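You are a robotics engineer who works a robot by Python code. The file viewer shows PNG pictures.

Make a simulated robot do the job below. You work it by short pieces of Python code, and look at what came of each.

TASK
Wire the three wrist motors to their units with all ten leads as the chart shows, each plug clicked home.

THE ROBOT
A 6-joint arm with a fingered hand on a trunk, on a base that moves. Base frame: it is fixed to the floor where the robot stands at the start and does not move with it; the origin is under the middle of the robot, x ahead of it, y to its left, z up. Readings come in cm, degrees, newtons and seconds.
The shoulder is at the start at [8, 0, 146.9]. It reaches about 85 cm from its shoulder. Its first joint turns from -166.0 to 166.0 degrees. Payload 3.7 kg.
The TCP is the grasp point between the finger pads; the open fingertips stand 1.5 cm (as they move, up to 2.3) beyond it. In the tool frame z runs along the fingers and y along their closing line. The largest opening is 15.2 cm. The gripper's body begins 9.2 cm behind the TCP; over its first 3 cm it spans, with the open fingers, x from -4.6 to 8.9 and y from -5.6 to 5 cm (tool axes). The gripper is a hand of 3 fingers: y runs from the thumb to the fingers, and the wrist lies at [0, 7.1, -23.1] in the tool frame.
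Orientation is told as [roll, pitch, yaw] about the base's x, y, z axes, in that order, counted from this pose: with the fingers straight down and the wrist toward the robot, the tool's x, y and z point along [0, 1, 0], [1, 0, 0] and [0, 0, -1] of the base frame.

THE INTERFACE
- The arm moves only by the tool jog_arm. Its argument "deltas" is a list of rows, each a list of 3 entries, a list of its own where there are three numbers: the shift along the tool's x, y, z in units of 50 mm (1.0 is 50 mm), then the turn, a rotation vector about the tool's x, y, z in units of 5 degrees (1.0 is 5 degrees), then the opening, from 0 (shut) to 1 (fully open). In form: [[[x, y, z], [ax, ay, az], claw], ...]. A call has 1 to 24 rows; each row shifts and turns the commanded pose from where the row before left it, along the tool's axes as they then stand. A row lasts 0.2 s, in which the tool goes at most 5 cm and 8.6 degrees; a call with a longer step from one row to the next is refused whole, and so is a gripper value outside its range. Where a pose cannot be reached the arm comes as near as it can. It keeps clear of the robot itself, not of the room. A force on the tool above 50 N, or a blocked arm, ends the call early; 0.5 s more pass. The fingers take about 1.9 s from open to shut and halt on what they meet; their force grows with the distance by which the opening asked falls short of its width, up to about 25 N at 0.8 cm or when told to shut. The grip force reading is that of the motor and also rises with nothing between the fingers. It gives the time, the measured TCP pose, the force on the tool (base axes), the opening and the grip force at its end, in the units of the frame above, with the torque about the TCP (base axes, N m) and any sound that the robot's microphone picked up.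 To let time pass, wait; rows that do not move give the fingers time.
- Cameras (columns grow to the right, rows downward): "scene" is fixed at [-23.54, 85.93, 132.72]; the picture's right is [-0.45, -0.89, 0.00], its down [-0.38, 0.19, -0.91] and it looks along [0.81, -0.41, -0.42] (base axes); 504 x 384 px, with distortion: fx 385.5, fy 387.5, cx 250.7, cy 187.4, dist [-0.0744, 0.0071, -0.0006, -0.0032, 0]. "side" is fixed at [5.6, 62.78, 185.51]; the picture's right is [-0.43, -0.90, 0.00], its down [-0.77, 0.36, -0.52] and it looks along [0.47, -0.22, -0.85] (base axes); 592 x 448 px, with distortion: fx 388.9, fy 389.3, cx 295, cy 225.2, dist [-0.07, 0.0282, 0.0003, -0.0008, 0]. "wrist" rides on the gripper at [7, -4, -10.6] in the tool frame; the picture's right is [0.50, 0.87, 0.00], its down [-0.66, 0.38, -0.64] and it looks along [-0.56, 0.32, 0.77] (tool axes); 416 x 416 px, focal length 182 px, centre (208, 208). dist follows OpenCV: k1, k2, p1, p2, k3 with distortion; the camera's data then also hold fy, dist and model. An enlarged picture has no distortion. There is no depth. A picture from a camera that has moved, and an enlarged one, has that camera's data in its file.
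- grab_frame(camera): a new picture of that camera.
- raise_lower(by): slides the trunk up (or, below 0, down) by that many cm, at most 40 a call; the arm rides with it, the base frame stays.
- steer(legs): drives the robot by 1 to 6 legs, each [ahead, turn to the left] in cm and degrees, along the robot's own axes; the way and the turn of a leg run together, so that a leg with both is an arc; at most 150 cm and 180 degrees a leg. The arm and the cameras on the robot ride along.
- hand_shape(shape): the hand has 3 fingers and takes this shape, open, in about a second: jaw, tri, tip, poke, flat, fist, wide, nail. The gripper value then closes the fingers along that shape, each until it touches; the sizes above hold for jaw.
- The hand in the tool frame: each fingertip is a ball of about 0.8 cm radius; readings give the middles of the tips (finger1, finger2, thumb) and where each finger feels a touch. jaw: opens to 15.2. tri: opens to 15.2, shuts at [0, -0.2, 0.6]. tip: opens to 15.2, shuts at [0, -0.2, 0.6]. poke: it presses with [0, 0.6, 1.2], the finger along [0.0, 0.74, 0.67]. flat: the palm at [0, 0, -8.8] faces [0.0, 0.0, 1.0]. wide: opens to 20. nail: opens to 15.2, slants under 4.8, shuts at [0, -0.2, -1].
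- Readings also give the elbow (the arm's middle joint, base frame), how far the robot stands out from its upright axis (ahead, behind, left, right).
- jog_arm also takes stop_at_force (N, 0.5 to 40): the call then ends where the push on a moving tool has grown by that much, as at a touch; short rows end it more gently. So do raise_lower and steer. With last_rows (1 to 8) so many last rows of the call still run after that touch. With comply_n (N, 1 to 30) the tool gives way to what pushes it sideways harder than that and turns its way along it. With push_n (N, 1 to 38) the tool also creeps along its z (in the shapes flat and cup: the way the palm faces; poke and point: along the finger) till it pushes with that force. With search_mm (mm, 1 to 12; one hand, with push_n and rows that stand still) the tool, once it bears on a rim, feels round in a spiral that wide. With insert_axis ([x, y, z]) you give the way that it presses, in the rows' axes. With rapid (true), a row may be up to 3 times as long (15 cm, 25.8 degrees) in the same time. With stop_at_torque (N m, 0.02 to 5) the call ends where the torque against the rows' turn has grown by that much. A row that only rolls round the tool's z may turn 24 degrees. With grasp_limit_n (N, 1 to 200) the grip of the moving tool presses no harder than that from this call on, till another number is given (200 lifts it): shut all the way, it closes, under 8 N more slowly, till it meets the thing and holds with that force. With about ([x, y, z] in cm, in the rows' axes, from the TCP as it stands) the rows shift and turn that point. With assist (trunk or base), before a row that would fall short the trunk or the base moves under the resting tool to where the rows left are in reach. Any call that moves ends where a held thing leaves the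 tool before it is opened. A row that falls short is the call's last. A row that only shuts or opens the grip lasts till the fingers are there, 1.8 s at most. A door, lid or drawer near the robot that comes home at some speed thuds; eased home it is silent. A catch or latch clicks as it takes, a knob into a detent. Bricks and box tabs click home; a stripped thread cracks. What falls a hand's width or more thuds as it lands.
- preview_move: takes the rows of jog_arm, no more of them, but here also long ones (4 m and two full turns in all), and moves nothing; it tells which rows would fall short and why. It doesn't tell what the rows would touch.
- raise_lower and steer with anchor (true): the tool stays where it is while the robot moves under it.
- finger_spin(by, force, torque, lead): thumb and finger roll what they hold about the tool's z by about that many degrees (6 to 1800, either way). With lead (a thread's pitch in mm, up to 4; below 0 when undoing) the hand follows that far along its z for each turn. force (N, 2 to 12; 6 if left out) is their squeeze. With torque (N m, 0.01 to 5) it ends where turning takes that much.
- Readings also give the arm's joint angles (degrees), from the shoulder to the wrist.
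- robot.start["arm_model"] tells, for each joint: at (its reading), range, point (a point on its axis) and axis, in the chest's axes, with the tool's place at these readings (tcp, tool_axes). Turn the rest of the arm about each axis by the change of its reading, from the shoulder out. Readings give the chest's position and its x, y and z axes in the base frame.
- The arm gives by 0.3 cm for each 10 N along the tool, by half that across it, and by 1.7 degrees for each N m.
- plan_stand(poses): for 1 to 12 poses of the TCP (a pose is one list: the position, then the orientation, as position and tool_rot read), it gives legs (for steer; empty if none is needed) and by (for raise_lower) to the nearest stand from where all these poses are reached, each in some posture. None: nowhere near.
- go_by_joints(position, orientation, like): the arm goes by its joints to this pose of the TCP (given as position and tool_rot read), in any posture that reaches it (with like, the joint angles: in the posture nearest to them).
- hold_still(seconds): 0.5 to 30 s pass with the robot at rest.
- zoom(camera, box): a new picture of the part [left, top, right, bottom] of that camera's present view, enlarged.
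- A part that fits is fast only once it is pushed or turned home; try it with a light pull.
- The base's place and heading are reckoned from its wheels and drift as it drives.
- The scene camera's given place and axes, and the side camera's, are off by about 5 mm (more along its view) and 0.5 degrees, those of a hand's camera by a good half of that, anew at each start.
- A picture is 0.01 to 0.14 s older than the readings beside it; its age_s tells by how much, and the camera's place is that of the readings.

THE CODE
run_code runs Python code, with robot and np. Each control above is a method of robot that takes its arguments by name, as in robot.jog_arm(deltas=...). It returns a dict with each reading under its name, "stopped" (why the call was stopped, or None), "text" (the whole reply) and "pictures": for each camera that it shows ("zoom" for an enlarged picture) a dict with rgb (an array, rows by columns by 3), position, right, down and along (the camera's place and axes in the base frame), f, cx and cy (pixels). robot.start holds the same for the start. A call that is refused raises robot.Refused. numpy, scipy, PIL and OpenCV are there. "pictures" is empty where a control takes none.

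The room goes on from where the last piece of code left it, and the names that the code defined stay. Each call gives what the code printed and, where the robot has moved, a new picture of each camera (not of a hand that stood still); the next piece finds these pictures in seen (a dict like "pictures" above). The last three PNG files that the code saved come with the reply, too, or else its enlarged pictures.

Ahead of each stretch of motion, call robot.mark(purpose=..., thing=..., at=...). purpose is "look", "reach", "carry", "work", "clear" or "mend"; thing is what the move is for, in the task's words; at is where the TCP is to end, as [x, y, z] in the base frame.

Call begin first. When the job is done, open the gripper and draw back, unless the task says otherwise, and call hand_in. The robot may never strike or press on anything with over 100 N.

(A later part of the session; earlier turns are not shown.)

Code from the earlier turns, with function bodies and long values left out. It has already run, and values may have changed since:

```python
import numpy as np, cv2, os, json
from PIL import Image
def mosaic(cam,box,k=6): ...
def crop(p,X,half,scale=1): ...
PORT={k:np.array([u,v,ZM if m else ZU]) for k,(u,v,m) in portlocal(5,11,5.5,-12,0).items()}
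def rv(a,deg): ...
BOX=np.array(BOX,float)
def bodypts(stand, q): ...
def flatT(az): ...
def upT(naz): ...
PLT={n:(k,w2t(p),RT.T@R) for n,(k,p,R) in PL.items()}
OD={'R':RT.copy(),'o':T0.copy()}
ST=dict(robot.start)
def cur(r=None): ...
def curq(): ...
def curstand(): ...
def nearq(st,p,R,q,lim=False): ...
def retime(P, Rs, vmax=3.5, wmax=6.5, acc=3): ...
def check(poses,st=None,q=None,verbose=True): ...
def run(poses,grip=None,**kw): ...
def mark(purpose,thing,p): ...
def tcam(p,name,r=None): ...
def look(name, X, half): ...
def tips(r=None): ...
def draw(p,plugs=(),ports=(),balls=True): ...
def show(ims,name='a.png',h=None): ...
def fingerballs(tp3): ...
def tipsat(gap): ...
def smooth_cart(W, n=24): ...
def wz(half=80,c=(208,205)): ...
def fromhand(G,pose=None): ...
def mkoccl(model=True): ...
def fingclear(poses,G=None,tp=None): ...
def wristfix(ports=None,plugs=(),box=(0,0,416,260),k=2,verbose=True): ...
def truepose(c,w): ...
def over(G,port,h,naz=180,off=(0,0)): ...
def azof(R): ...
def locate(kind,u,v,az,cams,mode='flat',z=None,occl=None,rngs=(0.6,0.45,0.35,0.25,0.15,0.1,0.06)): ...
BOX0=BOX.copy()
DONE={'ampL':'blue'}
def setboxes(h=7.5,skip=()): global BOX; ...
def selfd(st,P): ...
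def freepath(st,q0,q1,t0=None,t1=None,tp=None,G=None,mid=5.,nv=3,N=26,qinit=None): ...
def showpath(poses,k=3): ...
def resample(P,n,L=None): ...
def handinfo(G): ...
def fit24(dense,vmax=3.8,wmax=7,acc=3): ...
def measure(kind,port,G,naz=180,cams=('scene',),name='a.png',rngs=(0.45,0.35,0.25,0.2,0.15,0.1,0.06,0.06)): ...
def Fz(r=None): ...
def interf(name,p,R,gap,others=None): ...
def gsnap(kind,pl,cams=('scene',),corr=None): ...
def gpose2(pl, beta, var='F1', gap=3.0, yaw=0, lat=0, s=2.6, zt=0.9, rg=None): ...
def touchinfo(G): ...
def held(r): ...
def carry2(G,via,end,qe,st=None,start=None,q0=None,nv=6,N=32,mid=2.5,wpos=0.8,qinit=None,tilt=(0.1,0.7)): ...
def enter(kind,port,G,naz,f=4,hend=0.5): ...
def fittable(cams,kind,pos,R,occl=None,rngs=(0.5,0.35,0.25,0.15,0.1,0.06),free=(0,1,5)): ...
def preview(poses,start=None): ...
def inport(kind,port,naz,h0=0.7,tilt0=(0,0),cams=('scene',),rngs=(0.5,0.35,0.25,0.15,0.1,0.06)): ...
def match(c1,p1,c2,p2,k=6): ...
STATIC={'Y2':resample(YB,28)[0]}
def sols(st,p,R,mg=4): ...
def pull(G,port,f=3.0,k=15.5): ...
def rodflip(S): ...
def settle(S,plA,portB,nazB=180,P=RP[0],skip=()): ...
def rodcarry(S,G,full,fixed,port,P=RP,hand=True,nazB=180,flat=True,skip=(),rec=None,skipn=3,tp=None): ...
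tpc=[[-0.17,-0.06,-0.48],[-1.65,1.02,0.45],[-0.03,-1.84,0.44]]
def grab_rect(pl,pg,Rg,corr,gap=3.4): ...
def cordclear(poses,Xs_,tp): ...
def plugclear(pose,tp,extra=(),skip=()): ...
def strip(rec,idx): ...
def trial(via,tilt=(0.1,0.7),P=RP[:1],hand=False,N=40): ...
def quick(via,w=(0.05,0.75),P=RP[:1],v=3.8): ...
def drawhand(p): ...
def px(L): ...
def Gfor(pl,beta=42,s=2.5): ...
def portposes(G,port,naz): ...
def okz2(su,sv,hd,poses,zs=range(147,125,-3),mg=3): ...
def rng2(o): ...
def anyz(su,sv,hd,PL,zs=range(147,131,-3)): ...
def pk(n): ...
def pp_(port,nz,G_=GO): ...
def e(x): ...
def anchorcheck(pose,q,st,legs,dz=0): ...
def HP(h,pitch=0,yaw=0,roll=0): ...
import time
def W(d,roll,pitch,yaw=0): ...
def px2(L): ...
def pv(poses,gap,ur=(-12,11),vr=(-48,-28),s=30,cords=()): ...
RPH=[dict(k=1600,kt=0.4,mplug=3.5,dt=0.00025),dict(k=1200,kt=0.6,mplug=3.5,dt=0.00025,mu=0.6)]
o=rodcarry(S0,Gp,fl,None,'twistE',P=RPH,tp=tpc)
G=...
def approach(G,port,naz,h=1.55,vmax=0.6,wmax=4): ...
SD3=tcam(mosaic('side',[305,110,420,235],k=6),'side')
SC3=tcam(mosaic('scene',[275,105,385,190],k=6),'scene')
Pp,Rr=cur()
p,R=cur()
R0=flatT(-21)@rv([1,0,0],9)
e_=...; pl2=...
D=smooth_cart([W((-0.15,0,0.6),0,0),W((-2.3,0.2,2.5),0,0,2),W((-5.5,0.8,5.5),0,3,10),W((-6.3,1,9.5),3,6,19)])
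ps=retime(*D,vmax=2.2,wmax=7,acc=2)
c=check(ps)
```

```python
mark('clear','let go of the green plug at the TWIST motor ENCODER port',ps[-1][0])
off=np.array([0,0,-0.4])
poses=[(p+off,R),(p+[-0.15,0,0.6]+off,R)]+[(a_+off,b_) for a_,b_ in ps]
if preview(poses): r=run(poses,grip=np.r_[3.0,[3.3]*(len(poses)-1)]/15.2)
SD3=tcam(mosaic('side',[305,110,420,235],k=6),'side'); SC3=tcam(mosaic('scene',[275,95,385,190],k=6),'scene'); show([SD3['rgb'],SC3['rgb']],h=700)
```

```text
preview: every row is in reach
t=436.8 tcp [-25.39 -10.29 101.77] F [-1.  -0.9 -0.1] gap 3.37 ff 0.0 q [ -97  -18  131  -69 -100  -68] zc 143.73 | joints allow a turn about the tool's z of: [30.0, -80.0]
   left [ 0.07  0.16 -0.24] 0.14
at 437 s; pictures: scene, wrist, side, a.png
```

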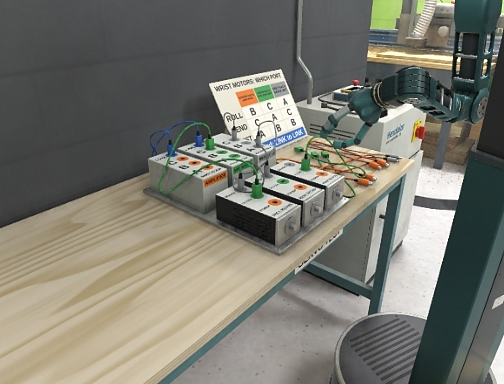

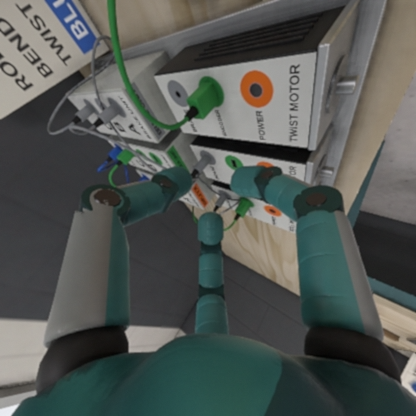

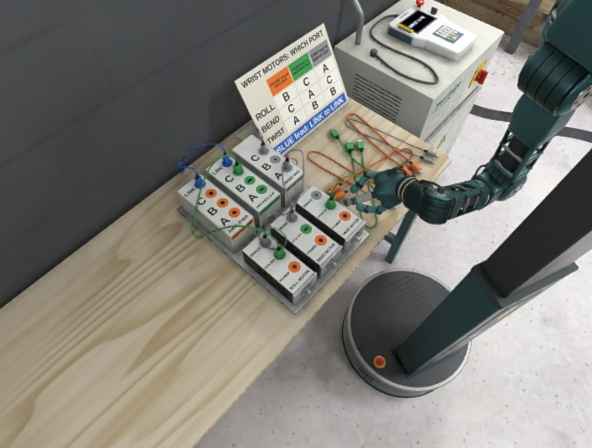

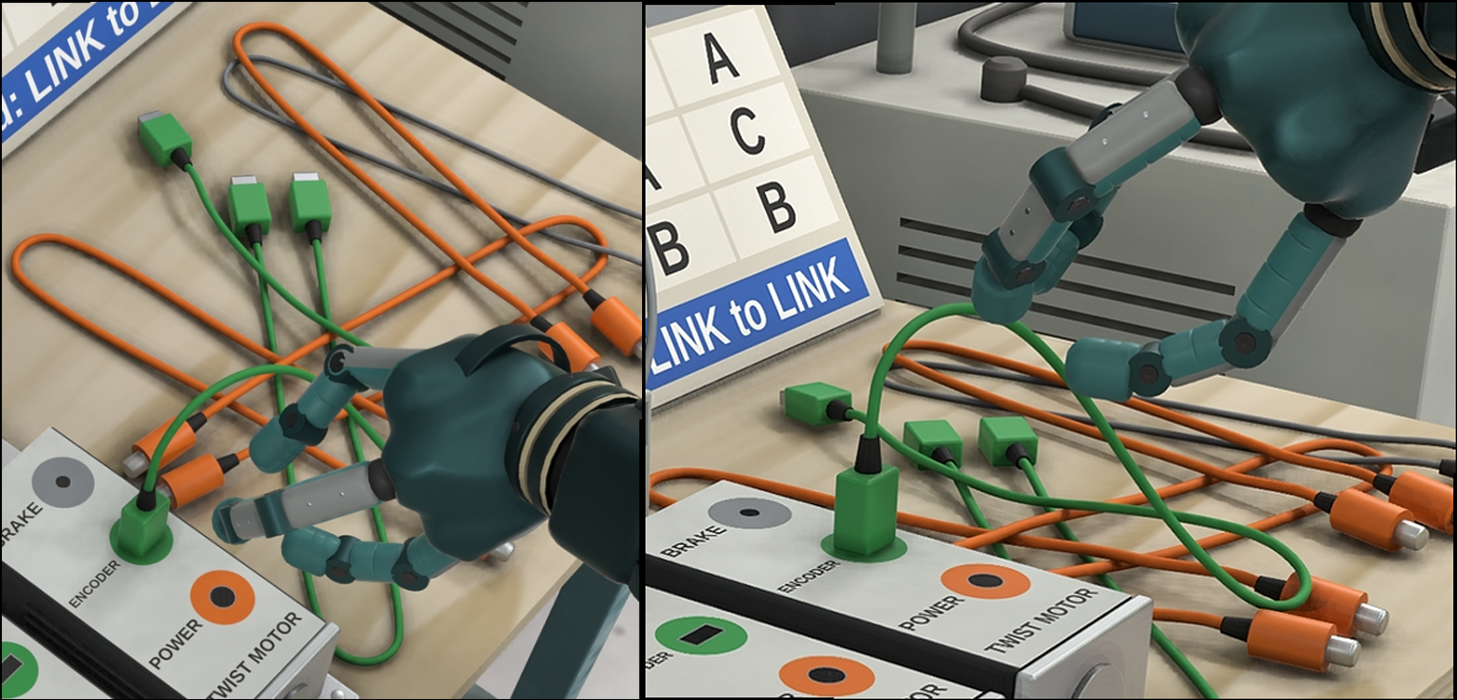

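```python
k1=SD3['rgb'].shape[0]/700; k2=SC3['rgb'].shape[0]/700; x0=int(SD3['rgb'].shape[1]/k1)
print(SD3['rgb'].shape,SC3['rgb'].shape,x0)
pa=np.array([(149,490),(160,440),(190,398),(240,372),(290,370),(330,392),(365,420),(392,455)])*k1
pb=(np.array([(871,435),(878,375),(900,330),(950,308),(1010,322),(1070,378),(1120,455),(1180,535),(1230,588)])-[x0,0])*k2
Xa=match(SD3,pa,SC3,pb); print(Xa[::5].round(1).tolist())
STATIC['G2']=np.vstack([resample(Xa,20)[0]])
def setboxes(h=7.5,skip=(),cords=()):
    global BOX
    L=[[PORT[n][0]-1.1,PORT[n][0]+1.1,PORT[n][1]-1.2,PORT[n][1]+1.2,PORT[n][2],PORT[n][2]+h] for n in DONE if n not in skip]
    for k_ in cords:
        for X in STATIC[k_][::2]: L.append([X[0]-0.6,X[0]+0.6,X[1]-0.6,X[1]+0.6,X[2]-2,X[2]+0.3])
    BOX=np.vstack([BOX0]+L)
def goto(target,qguess,gap,t0=None,t1=(0,0,-1),mid=3,qinit=None,vmax=3.8,G=None,cords=None):
    st=curstand(); q1=nearq(st,*cur(),curq()); q2=nearq(st,*target,np.array(qguess,float)); setboxes(cords=list(STATIC) if cords is None else cords)
    seg=freepath(st,q1,q2,t0=t0,t1=t1,tp=tipsat(gap) if gap else None,mid=mid,qinit=qinit,G=G); poses=fit24(seg,vmax=vmax,wmax=7.5)
    c=check(poses); showpath(poses); print('   finger clearance',fingclear(poses[2:-2],tp=tipsat(gap) if gap else None),'self',min((selfd(st,bodypts(st,q)[0])-bodypts(st,q)[1]).min().round(1) for q in c['Q'])); setboxes(); return poses,c
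pl=PLT['G2b']; plf=('green',np.array([pl[1][0],pl[1][1],82.68]),flatT(azof(pl[2])))
for b in(42,45):
    for yw in (0,6): pg,Rg=gpose2(plf,b,gap=3.3,s=2.4,yaw=yw); print(b,yw,interf('G2b',pg,Rg,3.3),[q.round().tolist() for q in sols(curstand(),pg,Rg)])
pg,Rg=gpose2(plf,44,gap=3.3,s=2.4,yaw=3); qp=sols(curstand(),pg,Rg)[0]
hov=(pg-1.0*plf[2][:,2]+[0,0,2.6],Rg)
poses,c=goto(hov,qp,3.3,t0=(-0.1,-0.9,0.4),t1=(0.45,-0.2,-0.85),mid=4,vmax=4)
print(cordclear(poses,[STATIC['G2']],tipsat(3.3)))
```

```text
(751, 690, 3) (568, 661, 3) 643
[[-17.4, -11.2, 94.5], [-16.8, -12.3, 96.3], [-16.9, -13.5, 97.9], [-17.3, -16.5, 98.2], [-18.2, -19.2, 97.4], [-19.2, -21.6, 95.4], [-20.3, -23.5, 92.9], [-21.1, -25.4, 90.1], [-22.8, -26.4, 87.7], [-23.3, -28.3, 85.1]]
42 0 {'G2b': [0.17, 0.91]} [[-7.0, 18.0, 57.0, 39.0, -53.0, 35.0]]
42 6 {'G2b': [0.12, 0.83]} [[-4.0, 19.0, 55.0, 42.0, -58.0, 27.0]]
45 0 {'G2b': [0.17, 0.91]} [[-6.0, 20.0, 57.0, 38.0, -56.0, 37.0]]
45 6 {'G2b': [0.12, 0.83]} [[-4.0, 21.0, 54.0, 40.0, -61.0, 30.0]]
  rows 28 margins [ 68.  44.   6.  96.  11. 106.] hand 4.0 arm 13.4 maxdq 7 end [ -5.  16.  68.  37. -64.  38.]
   [[-25, -11, 102], [-24, -15, 104], [-20, -20, 104], [-15, -26, 103], [-10, -32, 100], [-6, -36, 97], [-3, -38, 94], [-1, -39, 91], [1, -39, 88], [2, -40, 87]]
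   finger clearance 3.14 self 3.0
[7.0, 7.0, 6.7, 6.3, 5.9, 5.8, 4.8, 4.2, 4.5, 5.0, 5.8, 6.6, 5.7, 4.8, 4.5, 4.8, 5.5, 6.5, 7.6, 8.9, 10.3, 11.0, 11.5, 12.0, 12.6, 13.2, 13.8, 14.1]
at 437 s; pictures: none, as the robot has not moved
```

```python
def go(poses,g,**kw):
    n=len(poses); g=np.full(n,g) if np.isscalar(g) else np.asarray(g)
    if n>24:
        k=n-24; r=run(poses[:k],grip=g[:k],**kw)
        if r['stopped']: return r
        return run(poses[k:],grip=g[k:],**kw)
    return run(poses,grip=g,**kw)
mark('reach','second plug of the green TWIST lead',pg)
if preview(poses): r=go(poses,3.3/15.2)
c,wc=wristfix(ports=[],plugs=[PLT[k] for k in('G2b','G3a','G3b')],box=(130,120,290,330),k=3)
pt_,Rt_=truepose(c,wc); corr=pt_-cur()[0]; print(corr.round(2))
Image.fromarray(draw(wc,[PLT[k] for k in('G2b','G3a','G3b')],[],False)).save('a.png')
```

```text
preview: every row is in reach
t=438.1 tcp [-24.05 -14.84 103.45] F [ 0.1 -0.5  0.6] gap 3.37 ff 0.0 q [ -84  -21  140  -59 -104  -56] zc 143.73 | joints allow a turn about the tool's z of: [20.0, -90.0]
   left [-0.   -0.02  0.08] 0.22
t=443.2 tcp [  2.23 -39.45  86.77] F [0.6 0.3 0.6] gap 3.37 ff 0.1 q [ -6  16  68  36 -64  39] zc 143.73 | joints allow a turn about the tool's z of: [80.0, -250.0]
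   left [ 0.   -0.05 -0.09] 0.09
cam fix [ 0.43  0.16 -0.13  0.14  0.97 -1.  ] res 0.009 n 320
[ 0.11  0.16 -0.18]
at 443 s; pictures: scene, wrist, side, a.png
```

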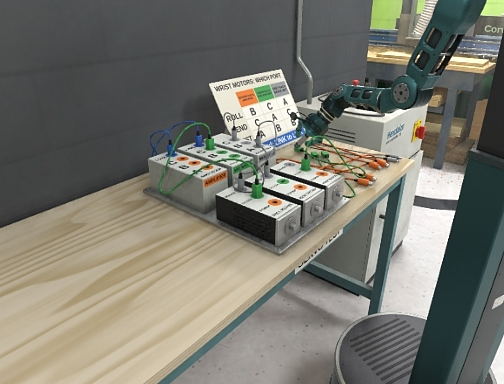

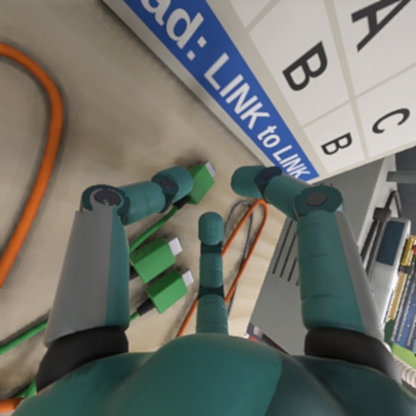

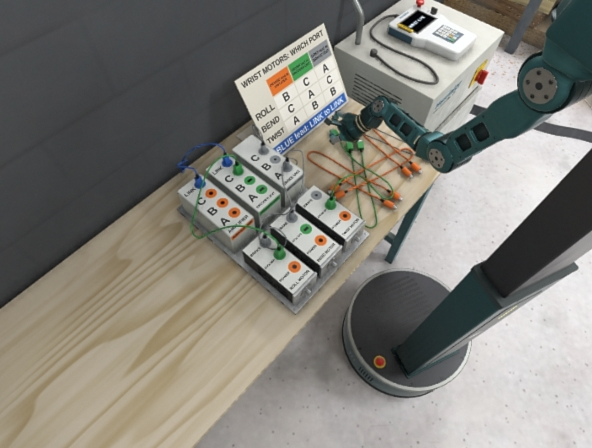

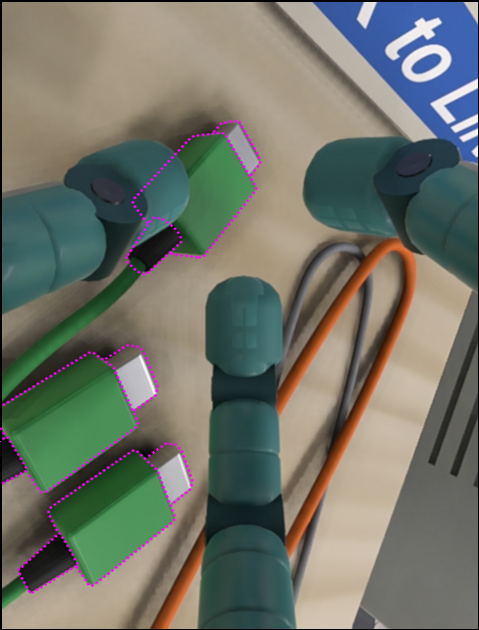

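```python
pg,Rg=gpose2(plf,44,gap=3.3,s=2.45,yaw=1)
G=grab_rect(plf,pg,Rg,corr)
```

```text
t=445.9 tcp [  3.02 -40.11  84.25] F [-0.4 -0.3  1.6] gap 3.31 ff 0.0 q [ -6  19  57  39 -57  35] zc 143.73 | touch: [-, -, [-0.46, -2.65, 1.6]] ; joints allow a turn about the tool's z of: [80.0, -250.0] ; stopped in row 10: the force on the tool changed by as much as was asked; the commanded pose now lies on the row's line, as far along as the tool got
   left [-0.04  0.04 -0.6 ] 0.19
   below plan [ 0.04 -0.04  0.17]
   tips over table 1.06
NOT DOWN
at 446 s; pictures: scene, wrist, side
```

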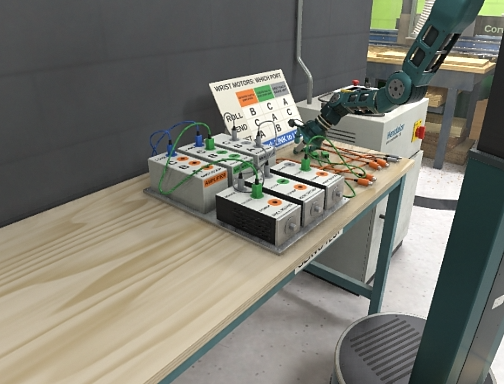

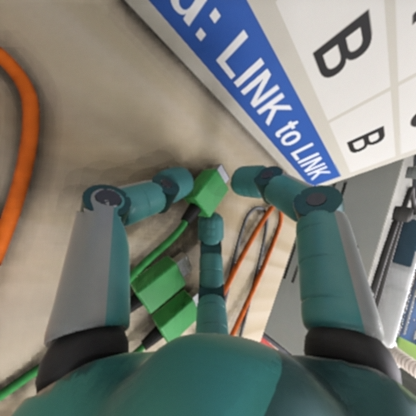

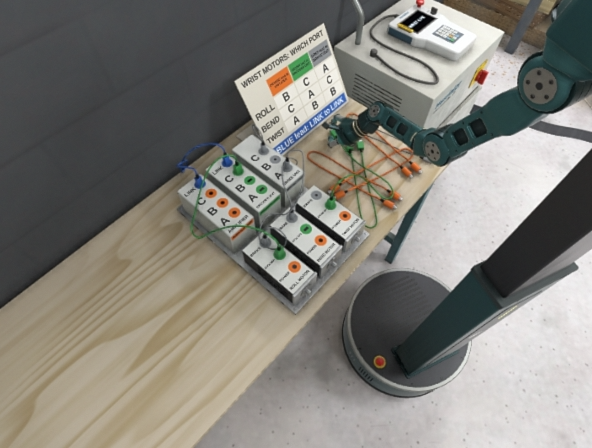

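```python
w=wz(75); show([w['rgb'],crop(look('scene',pg,6),pg,110,2)['rgb']],h=450); print((tips()+corr).round(2))
c,wc=wristfix(ports=[],plugs=[PLT[k] for k in('G2b','G3a','G3b')],box=(130,120,290,330),k=3); print((truepose(c,wc)[0]-cur()[0]).round(2))
```

```text
[[  5.19 -40.72  85.39]
 [  1.98 -41.7   82.73]
 [  3.59 -37.9   82.84]]
cam fix [ 0.6   1.08 -0.89 -4.7   1.92 -1.26] res 0.019 n 197
[ 0.08  0.26 -0.21]
at 446 s; pictures: a.png
```

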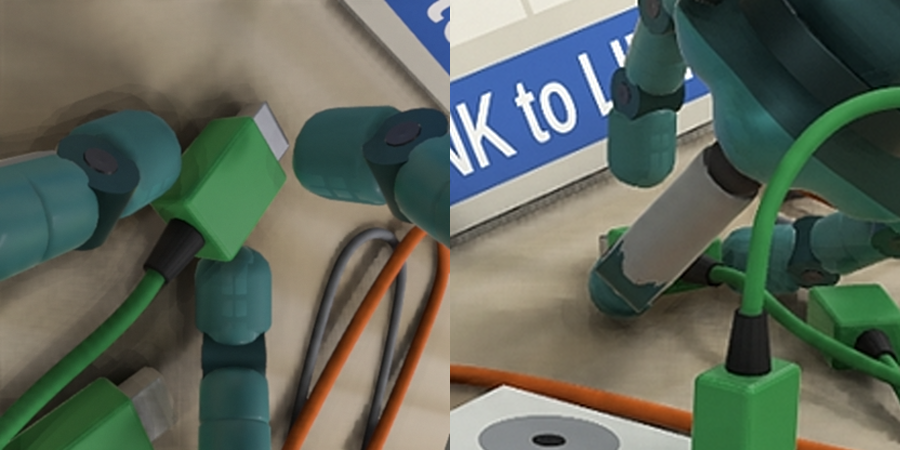

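```python
p,R=cur(); r=run([(p+[0,0,-0.06],R),(p+[0,0,-0.2],R),(p+[0,0,-0.3],R),(p+[0,0,-0.3],R)],grip=np.array([3.0,2.6,0,0])/15.2,grasp_limit_n=200); print(r['fingertips'])
G,V=gsnap('green',plf,corr=np.r_[corr[:2],-0.15]); touchinfo(G)
```

```text
t=447.2 tcp [  3.   -40.13  83.95] F [-0.1  0.6  3.1] gap 2.66 ff 25.0 q [ -6  19  56  39 -56  35] zc 143.67 | touch: [[0.16, 0.03, 0.75], [-1.44, 0.61, 0.42], [-0.28, -1.39, 0.37]] ; joints allow a turn about the tool's z of: [80.0, -250.0]
   left [0.03 0.02 0.  ] 0.1
[[0.53, 0.28, -0.11], [-1.56, 1.0, 0.43], [0.03, -1.88, 0.52]]
  fit moved [-0.09 -0.1   0.25] [8.3 1.4 1.8] res 0.012
  tips in plug frame [[-0.01, 1.56, -2.33], [-1.72, 0.12, -2.75], [1.56, -0.09, -2.7]] beta 36
  touches in plug frame [[-0.01, 0.7, -1.9], [-1.33, 0.04, -2.81], [0.98, -0.0, -2.83]]
at 447 s; pictures: scene, wrist, side, a.png
```

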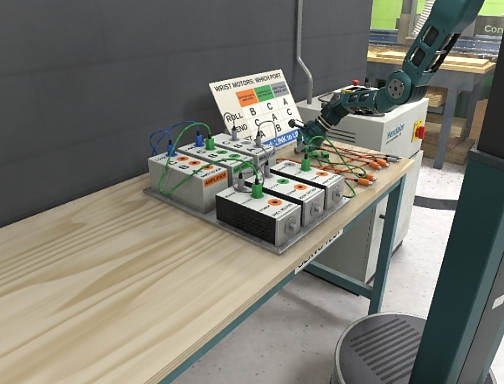

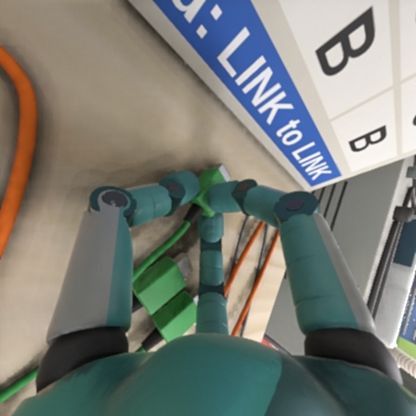

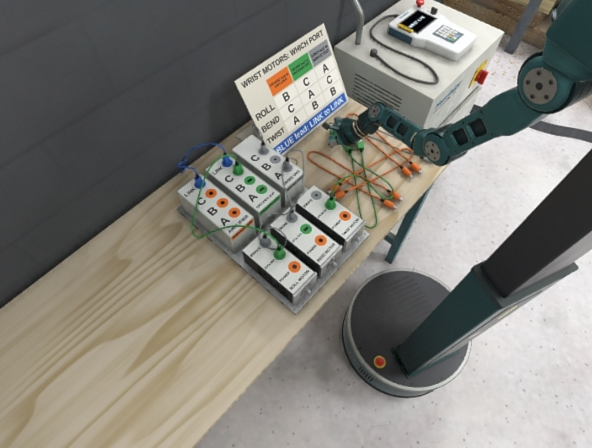

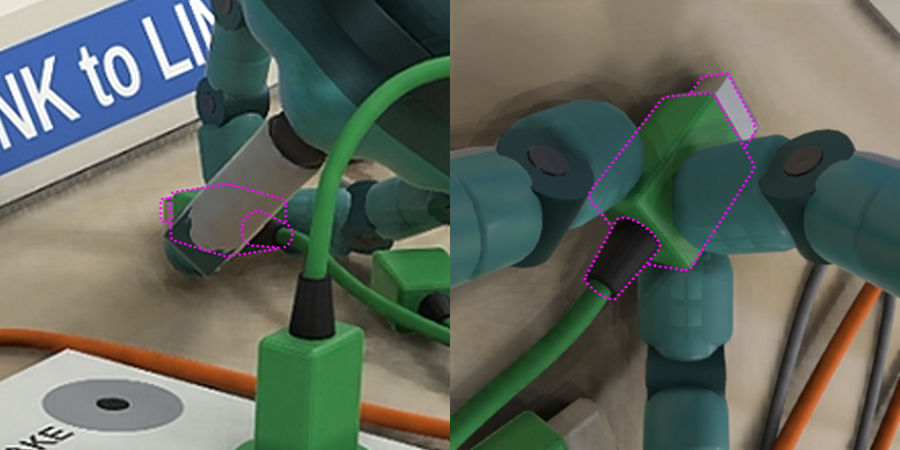

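```python
t0=time.time(); PLT.pop('G2b',None)
S3=settle(rodflip(o[0]),fromhand(G),'twistE',skip=('G2',))
end=over(G,'encB',2.7,180); print([q.round().tolist() for q in sols(curstand(),*end)],[q.round().tolist() for q in sols(curstand(),*over(G,'encB',-0.5,180))])
qe=sols(curstand(),*end)[0]; a0=fromhand(G)[0]
def trial(via,tilt=(0.1,0.7),P=RPH,N=34,nv=6,port='encB',fixed='twistE',lead='G2',naz=180):
    setboxes(cords=[k_ for k_ in STATIC if k_!=lead]); Dn=carry2(G,via,end,qe,nv=nv,N=N,tilt=tilt); setboxes(); full=fit24(Dn); c=check(full)
    print('  ',[fromhand(G,x)[0].round().astype(int).tolist() for x in full[::2]],cordclear(full,[STATIC[k_] for k_ in STATIC if k_!=lead],tpc)[-12:])
    fl=full+[over(G,port,h,naz) for h in(1.5,0.7,0,0)]
    rec=[]; o=rodcarry(S3,G,fl,fixed,port,tp=tpc,skip=(lead,),rec=rec,P=P)
    for x in o: print('   hairpin',x['X'][24].round(0), x['X'][::4].round(0).astype(int).tolist())
    return full,o,rec
TR={}
TR['A']=trial([a0+[-0.4,0.3,3.5],(3,-34,96),(5,-22,104),(6,-11,106),(5.3,-3,101)],tilt=(0.1,0.85)); print(time.time()-t0)
```

```text
[[-66.0, 38.0, 50.0, -64.0, -79.0, -60.0]] [[-66.0, 41.0, 39.0, -66.0, -75.0, -51.0]]
  rows 27 margins [ 98.  77.  46. 100.  11. 112.] hand 4.4 arm 13.2 maxdq 7 end [-66.  38.  50. -64. -79. -60.]
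   [[5, -41, 83], [5, -41, 84], [5, -41, 86], [4, -40, 88], [4, -38, 91], [3, -35, 95], [3, -31, 99], [4, -26, 102], [6, -19, 105], [6, -13, 106], [6, -7, 104], [5, -3, 101], [5, -1, 97], [5, 0, 96]] [6.6, 6.4, 6.7, 6.6, 6.7, 6.4, 6.3, 5.4, 4.5, 4.0, 4.1, 4.0]
   gaps [{}, {'brkB': (0.7, 4.6)}] 
   hairpin [  5. -22.  88.] [[5, 0, 93], [5, 0, 99], [5, -5, 102], [5, -11, 100], [6, -15, 97], [7, -20, 93], [5, -22, 88], [0, -21, 89], [-4, -19, 93], [-8, -17, 97], [-13, -14, 99], [-17, -11, 96], [-18, -11, 90]]
   hairpin [  4. -19.  84.] [[5, 0, 93], [5, 0, 99], [5, -5, 101], [6, -10, 98], [6, -14, 93], [6, -17, 88], [4, -19, 84], [-1, -18, 85], [-4, -18, 90], [-8, -16, 95], [-13, -14, 98], [-17, -11, 96], [-18, -11, 90]]
100.59999680519104
at 447 s; pictures: none, as the robot has not moved
```

```python
setboxes(cords=[k_ for k_ in STATIC if k_!='G2']); Dn=carry2(G,[a0+[-0.4,0.3,3.5],(4,-34,96),(7,-22,104),(7.5,-11,106),(5.8,-3,101)],end,qe,nv=6,N=34,tilt=(0.1,0.85)); setboxes()
full=fit24(Dn); c=check(full); print([fromhand(G,x)[0].round().astype(int).tolist() for x in full[::2]])
mark('carry','second plug of the green TWIST lead to encoder unit port B',end[0])
if c['m']>2 and preview(full):
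    r=go(full,0.)
    if held(r): G,V=measure('green','encB',G,180); handinfo(G)
```

```text
rows 27 margins [ 98.  79.  48. 100.  13. 112.] hand 4.4 arm 13.2 maxdq 7 end [-66.  38.  50. -64. -79. -60.]
[[5, -41, 83], [5, -41, 84], [5, -41, 86], [4, -40, 88], [4, -38, 91], [4, -35, 95], [5, -31, 99], [6, -26, 102], [8, -20, 105], [8, -13, 106], [7, -7, 104], [6, -3, 101], [5, -1, 97], [5, 0, 96]]
   preview: every row is in reach
t=448.4 tcp [  2.81 -40.41  85.34] F [-0.6  0.  -0.8] gap 2.54 ff 17.6 q [ -7  19  62  27 -64  30] zc 143.55 | touch: [[0.04, -0.05, 0.6], [-1.31, 0.58, 0.5], [-0.36, -1.51, 0.48]] ; joints allow a turn about the tool's z of: [100.0, -230.0]
   left [-0.   -0.    0.24] 0.3
t=453.8 tcp [4.020e+00 6.000e-02 9.833e+01] F [ 0.4 -0.3 -1. ] gap 2.59 ff 25.0 q [-66  38  52 -64 -79 -60] zc 143.55 | touch: [[0.12, -0.13, 0.59], [-1.45, 0.5, 0.34], [-0.29, -1.54, 0.5]] ; joints allow a turn about the tool's z of: [260.0, -90.0]
   left [-0.03 -0.01 -0.15] 0.37
cam fix [ 0.18 -0.09 -0.13  0.37 -0.12  0.01] res 0.007 n 350
  fit moved [-0.37 -0.12 -0.14] [ 6.4 -0.7 -2.9] res 0.011
  true-reading [ 0.19 -0.05 -0.06] plug-port [0.35 0.36 2.94] tilt/yaw [ 1.3 -6.7  3.1]
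  tips in plug frame [[0.15, 1.51, -2.58], [-1.44, 0.03, -2.73], [1.84, 0.02, -2.66]] beta 29
at 454 s; pictures: scene, wrist, side, a.png
```

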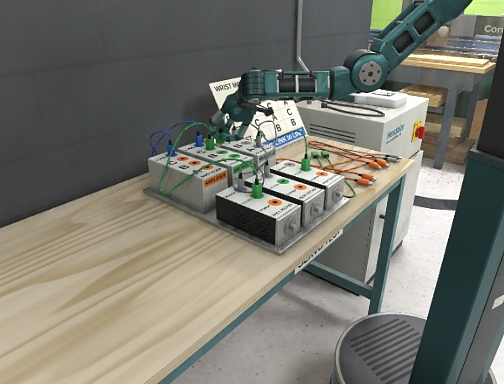

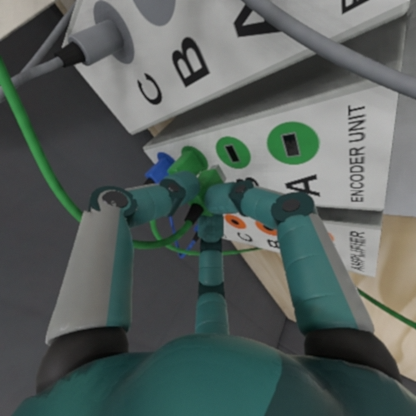

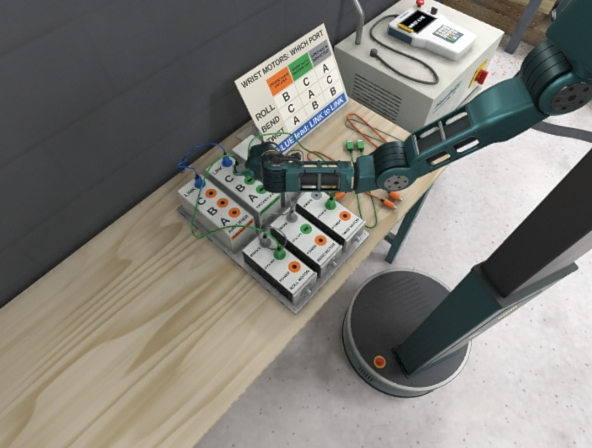

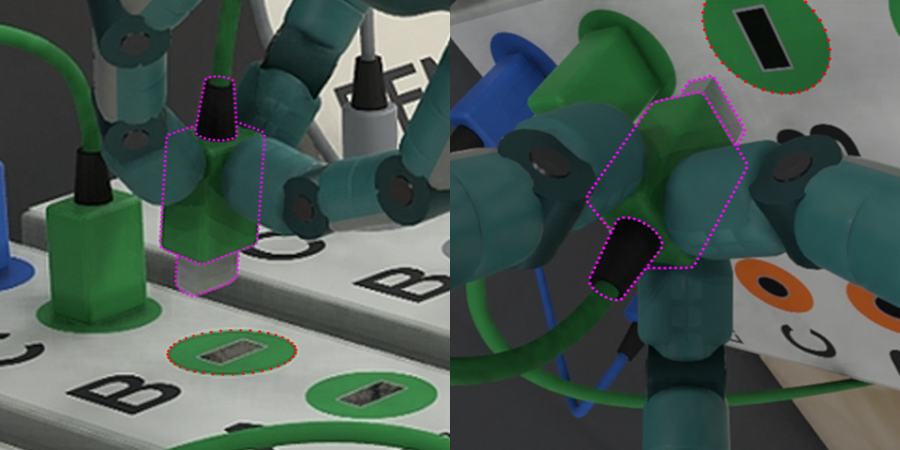

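```python
def Ft(): return np.array(ST['force'])@OD['R']
def press2(h,fmax=17,extra=1.15):
    for k_ in range(2):
        p,R=cur(); F=Ft(); lat=np.r_[np.clip(F[:2]*0.055,-0.2,0.2)*(np.abs(F[:2])>1.0),0]; tot=h+extra; n=int(np.ceil(tot/0.19))
        r=run([(p+lat*min(1,(i+1)/2.5)+[0,0,-tot*(i+1)/n],R) for i in range(n)],stop_at_force=fmax-max(0,min(F[2],6)))
        if 'snap' in r['text']: return True
        h=max(0.1,h-(p[2]-cur()[0][2]))
        if not r['stopped']: extra=0.5
    return False
def insert(kind,port,G,naz,what):
    mark('work','press '+what+' home',over(G,port,0,naz)[0]); enter(kind,port,G,naz,f=3.5,hend=0.55); h=(fromhand(G)[0]-PORT[port])[2]
    if h>1.03: print('RIM?'); return False
    if not press2(h): print('NO SNAP'); return False
    return True
print(plugclear(over(G,'encB',0,180),np.array(ST['fingertips'])))
mark('carry','second plug of the green TWIST lead into encoder unit port B',over(G,'encB',0,180)[0])
if approach(G,'encB',180):
    ok=insert('green','encB',G,180,'green TWIST plug at encoder unit port B'); print(ok)
    pos,Rp,dc_=inport('green','encB',180,max(0,(fromhand(G)[0]-PORT['encB'])[2]),rngs=(0.3,0.25,0.15,0.1,0.06))
```

```text
3.2
  rows 4 margins [ 98.  77.  28. 102.  34. 111.] hand 3.3 arm 11.8 maxdq 9 end [-65.  47.  30. -61. -78. -54.]
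t=455.0 tcp [ 3.98 -0.16 96.88] F [ 0.5 -0.3 -0.4] gap 2.59 ff 25.3 q [-65  45  39 -60 -81 -60] zc 143.55 | touch: [[0.04, -0.08, 0.57], [-1.43, 0.53, 0.38], [-0.16, -1.43, 0.46]] ; joints allow a turn about the tool's z of: [20.0, -90.0]
   left [-0.02 -0.01  0.2 ] 0.25
t=456.8 tcp [ 3.98 -0.15 96.49] F [-0.4  0.1  2.2] gap 2.65 ff 25.6 q [-65  46  35 -61 -80 -57] zc 143.63 | touch: [[-0.05, 0.06, 0.59], [-1.46, 0.55, 0.47], [-0.23, -1.48, 0.5]] ; joints allow a turn about the tool's z of: [10.0, -90.0]
   left [-0.03 -0.03 -0.41] 0.05
   plug-port [0.03 0.03 0.96]
   NOT ENTERED
t=459.8 tcp [ 3.97 -0.1  95.55] F [-3.6 -2.3  4.7] gap 2.72 ff 25.1 q [-65  49  27 -62 -77 -51] zc 143.64 | touch: [[0.05, 0.11, 0.67], [-1.43, 0.51, 0.43], [-0.17, -1.43, 0.42]] ; joints allow a turn about the tool's z of: [0.0, -90.0] ; heard: snap ; stopped in row 12: the force on the tool changed by as much as was asked; the commanded pose now lies on the row's line, as far along as the tool got
   left [ 0.01 -0.05 -1.17] 0.88
True
cam fix [ 0.29  0.05 -0.2   0.18 -0.28 -0.09] res 0.006 n 285
  h 0.03 tilt [-0.3  1.3] off [0.02 0.  ] top leans [0.02 0.  ] res 0.008 true-reading [ 0.33  0.05 -0.14]
at 460 s; pictures: scene, wrist, side, a.png
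```

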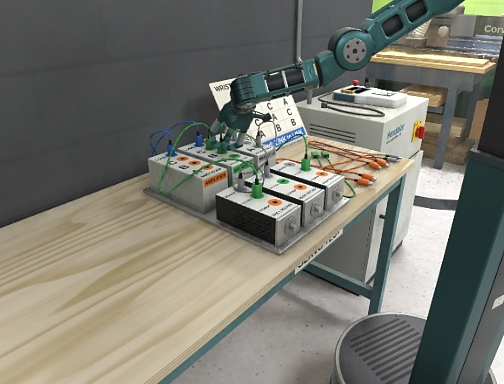

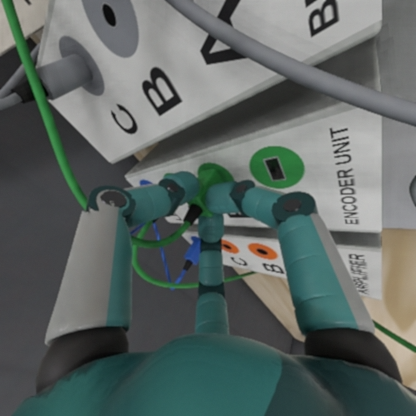

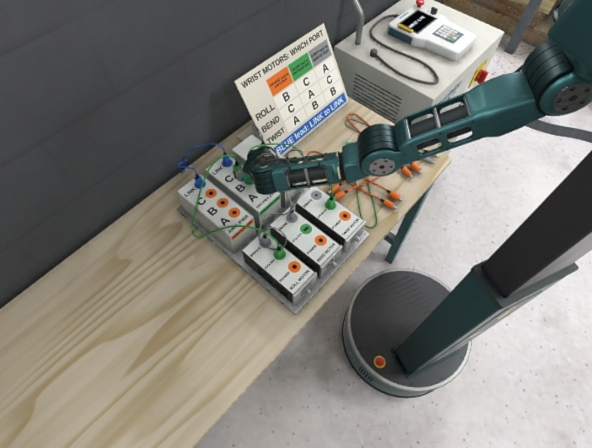

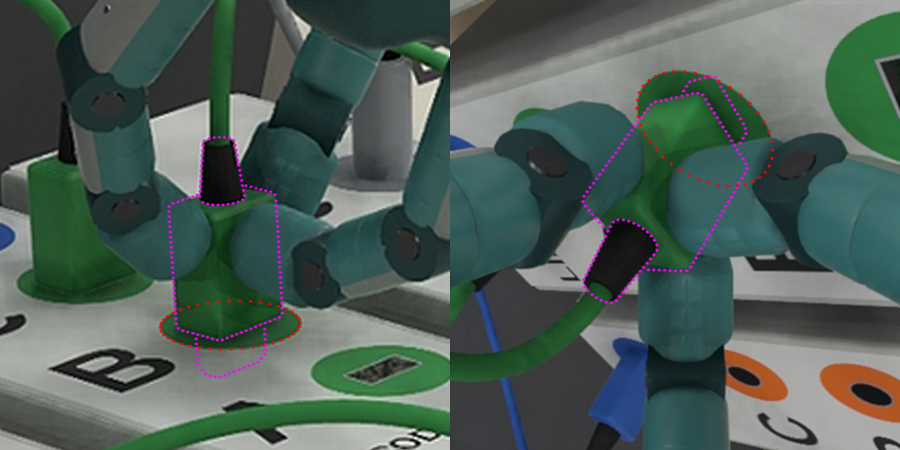

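```python
def pull(G,port,f=3.0,k=15.5):
    p,R=cur(); F=Ft(); d=(max(F[2],0)+f)/k; n=max(2,int(np.ceil(d/0.25))); lat=np.r_[np.clip(F[:2]*0.04,-0.2,0.2)*(np.abs(F[:2])>1.5),0]
    r=run([(p+(lat+[0,0,d])*(i+1)/n,R) for i in range(n)]); print('   pull %.1f N, hand rose %.2f of %.2f'%(-Fz(),cur()[0][2]-p[2],d)); return r
mark('work','light pull on green TWIST plug at encoder unit port B',cur()[0]+[0,0,0.2]); r=pull(G,'encB')
DONE['encB']='green'
SD3=tcam(mosaic('side',[230,125,350,215],k=6),'side'); SC3=tcam(mosaic('scene',[205,80,325,185],k=6),'scene'); show([SD3['rgb'],SC3['rgb']],h=650)
Pp,Rr=cur(); print((fingerballs(ST['fingertips'])[[0,6,11,12,18,23,24,30,35],:3]@Rr.T+Pp).round(1),'cam',(Pp+Rr@np.array([7,-4,-10.6])).round(1))
```

```text
t=460.7 tcp [ 3.89 -0.27 95.62] F [-1.9  1.  -2.9] gap 2.7 ff 25.0 q [-65  47  31 -61 -78 -54] zc 143.61 | touch: [[0.02, 0.1, 0.68], [-1.45, 0.47, 0.41], [-0.27, -1.42, 0.42]] ; joints allow a turn about the tool's z of: [10.0, -90.0]
   left [-0.07  0.08  0.43] 0.44
   pull 2.9 N, hand rose 0.07 of 0.50
[[ 3.000e+00 -3.000e-01  9.560e+01]
 [-1.300e+00 -2.000e-01  9.660e+01]
 [-4.400e+00 -1.000e-01  1.018e+02]
 [ 4.900e+00  1.600e+00  9.590e+01]
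 [ 4.300e+00  3.900e+00  9.970e+01]
 [ 1.100e+00  3.500e+00  1.049e+02]
 [ 5.000e+00 -2.200e+00  9.590e+01]
 [ 4.000e+00 -4.100e+00  9.990e+01]
 [ 1.000e+00 -3.700e+00  1.050e+02]] cam [ -5.   -7.  102.9]
at 461 s; pictures: scene, wrist, side, a.png
```

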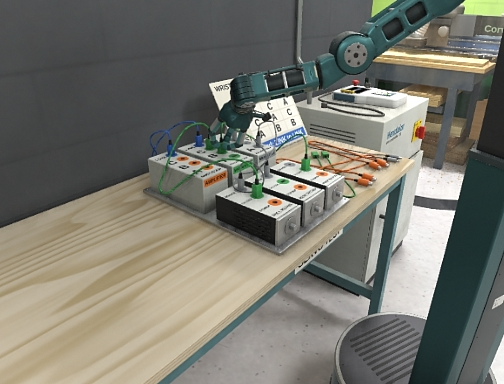

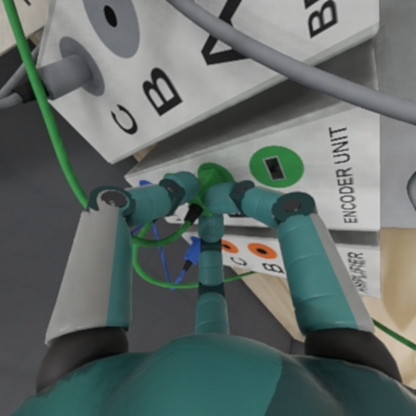

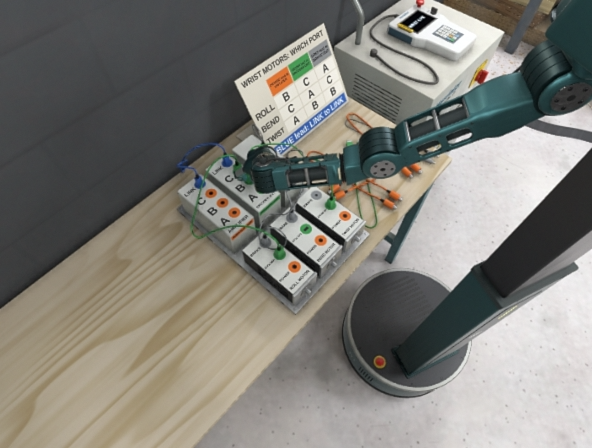

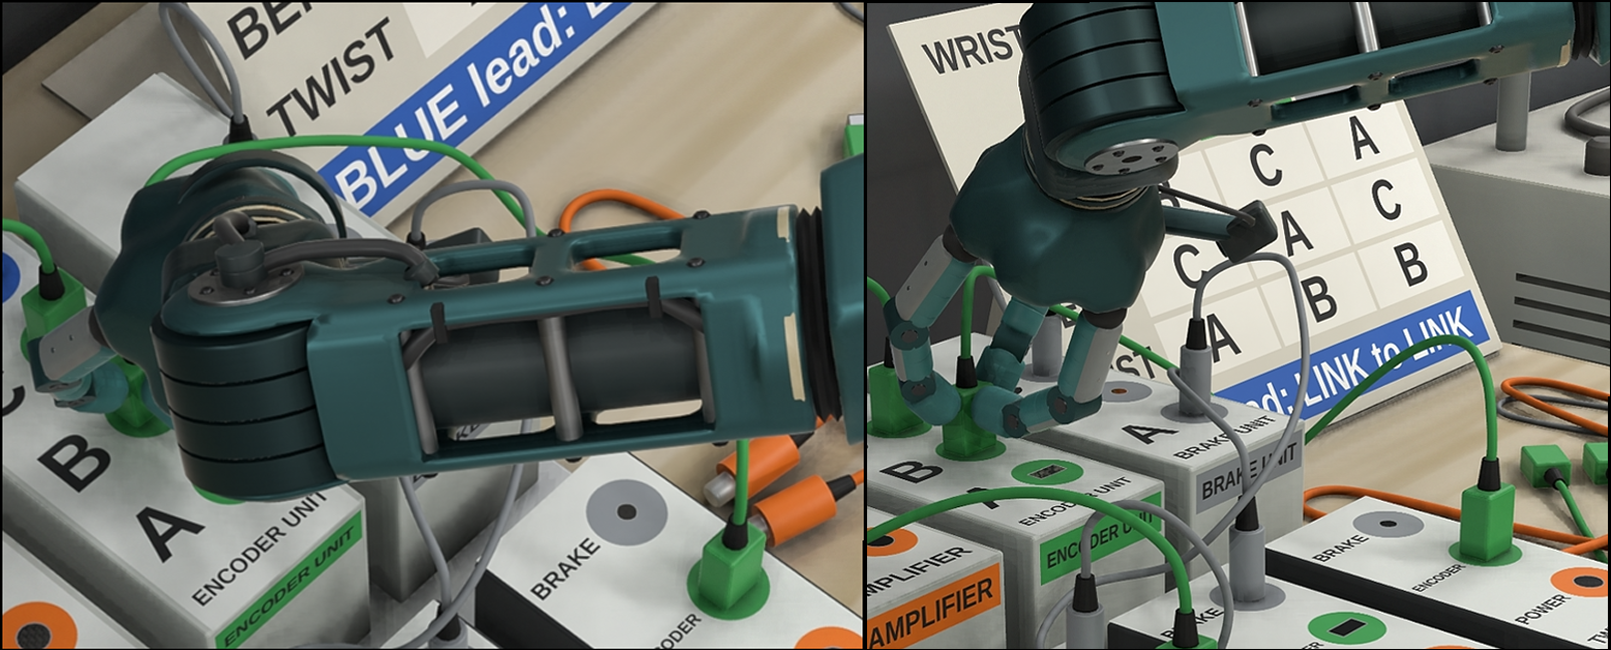

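```python
def retreat(naz,thing,back=5.5,up=9.5,gap=3.3,yaw=0,pitch=0,side=0,off=None,doit=True,roll=0):
    p,R=cur(); n=upT(naz)[:,1]; l=np.cross([0,0,1.],-n)
    def W(b,u,f): return p+n*b+[0,0,u]+l*side*f,rv([0,0,1],yaw*f)@rv(l,-pitch*f)@R@rv([0,0,1],roll*f)
    D=smooth_cart([W(0.15,0.6,0),W(2.2,2.6,0.1),W(back*0.82,up*0.6,0.5),W(back,up,1)]); ps=retime(*D,vmax=2.4,wmax=7,acc=2); c=check(ps)
    st=curstand(); print('   self',min((selfd(st,bodypts(st,q)[0])-bodypts(st,q)[1]).min().round(1) for q in c['Q']),'plugs',min(plugclear(x,tipsat(gap)) for x in ps))
    off=np.array([0,0,np.clip(Fz(),-6,12)*0.1]) if off is None else off
    poses=[(p+off,R),(W(0.15,0.6,0)[0]+off,R)]+[(a_+off,b_) for a_,b_ in ps]
    if doit and c['m']>1.5 and preview(poses):
        mark('clear',thing,ps[-1][0]); return run(poses,grip=np.r_[gap-0.3,[gap]*(len(poses)-1)]/15.2)
r=retreat(180,'let go of the green plug at encoder unit port B',pitch=6)
SD3=tcam(mosaic('side',[230,125,350,215],k=6),'side'); SC3=tcam(mosaic('scene',[205,80,325,185],k=6),'scene'); show([SD3['rgb'],SC3['rgb']],h=650)
```

```text
rows 6 margins [93. 82. 43. 99. 20. 96.] hand 4.9 arm 13.3 maxdq 14 end [-71.  32.  78. -65. -95. -76.]
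   self 7.5 plugs 0.4
   preview: every row is in reach
t=462.8 tcp [ -1.55  -0.12 105.02] F [ 1.   0.1 -0.1] gap 3.24 ff 0.1 q [-71  32  77 -65 -95 -75] zc 143.62 | joints allow a turn about the tool's z of: [40.0, -90.0]
   left [-0.06 -0.15 -0.19] 0.36
at 463 s; pictures: scene, wrist, side, a.png
```

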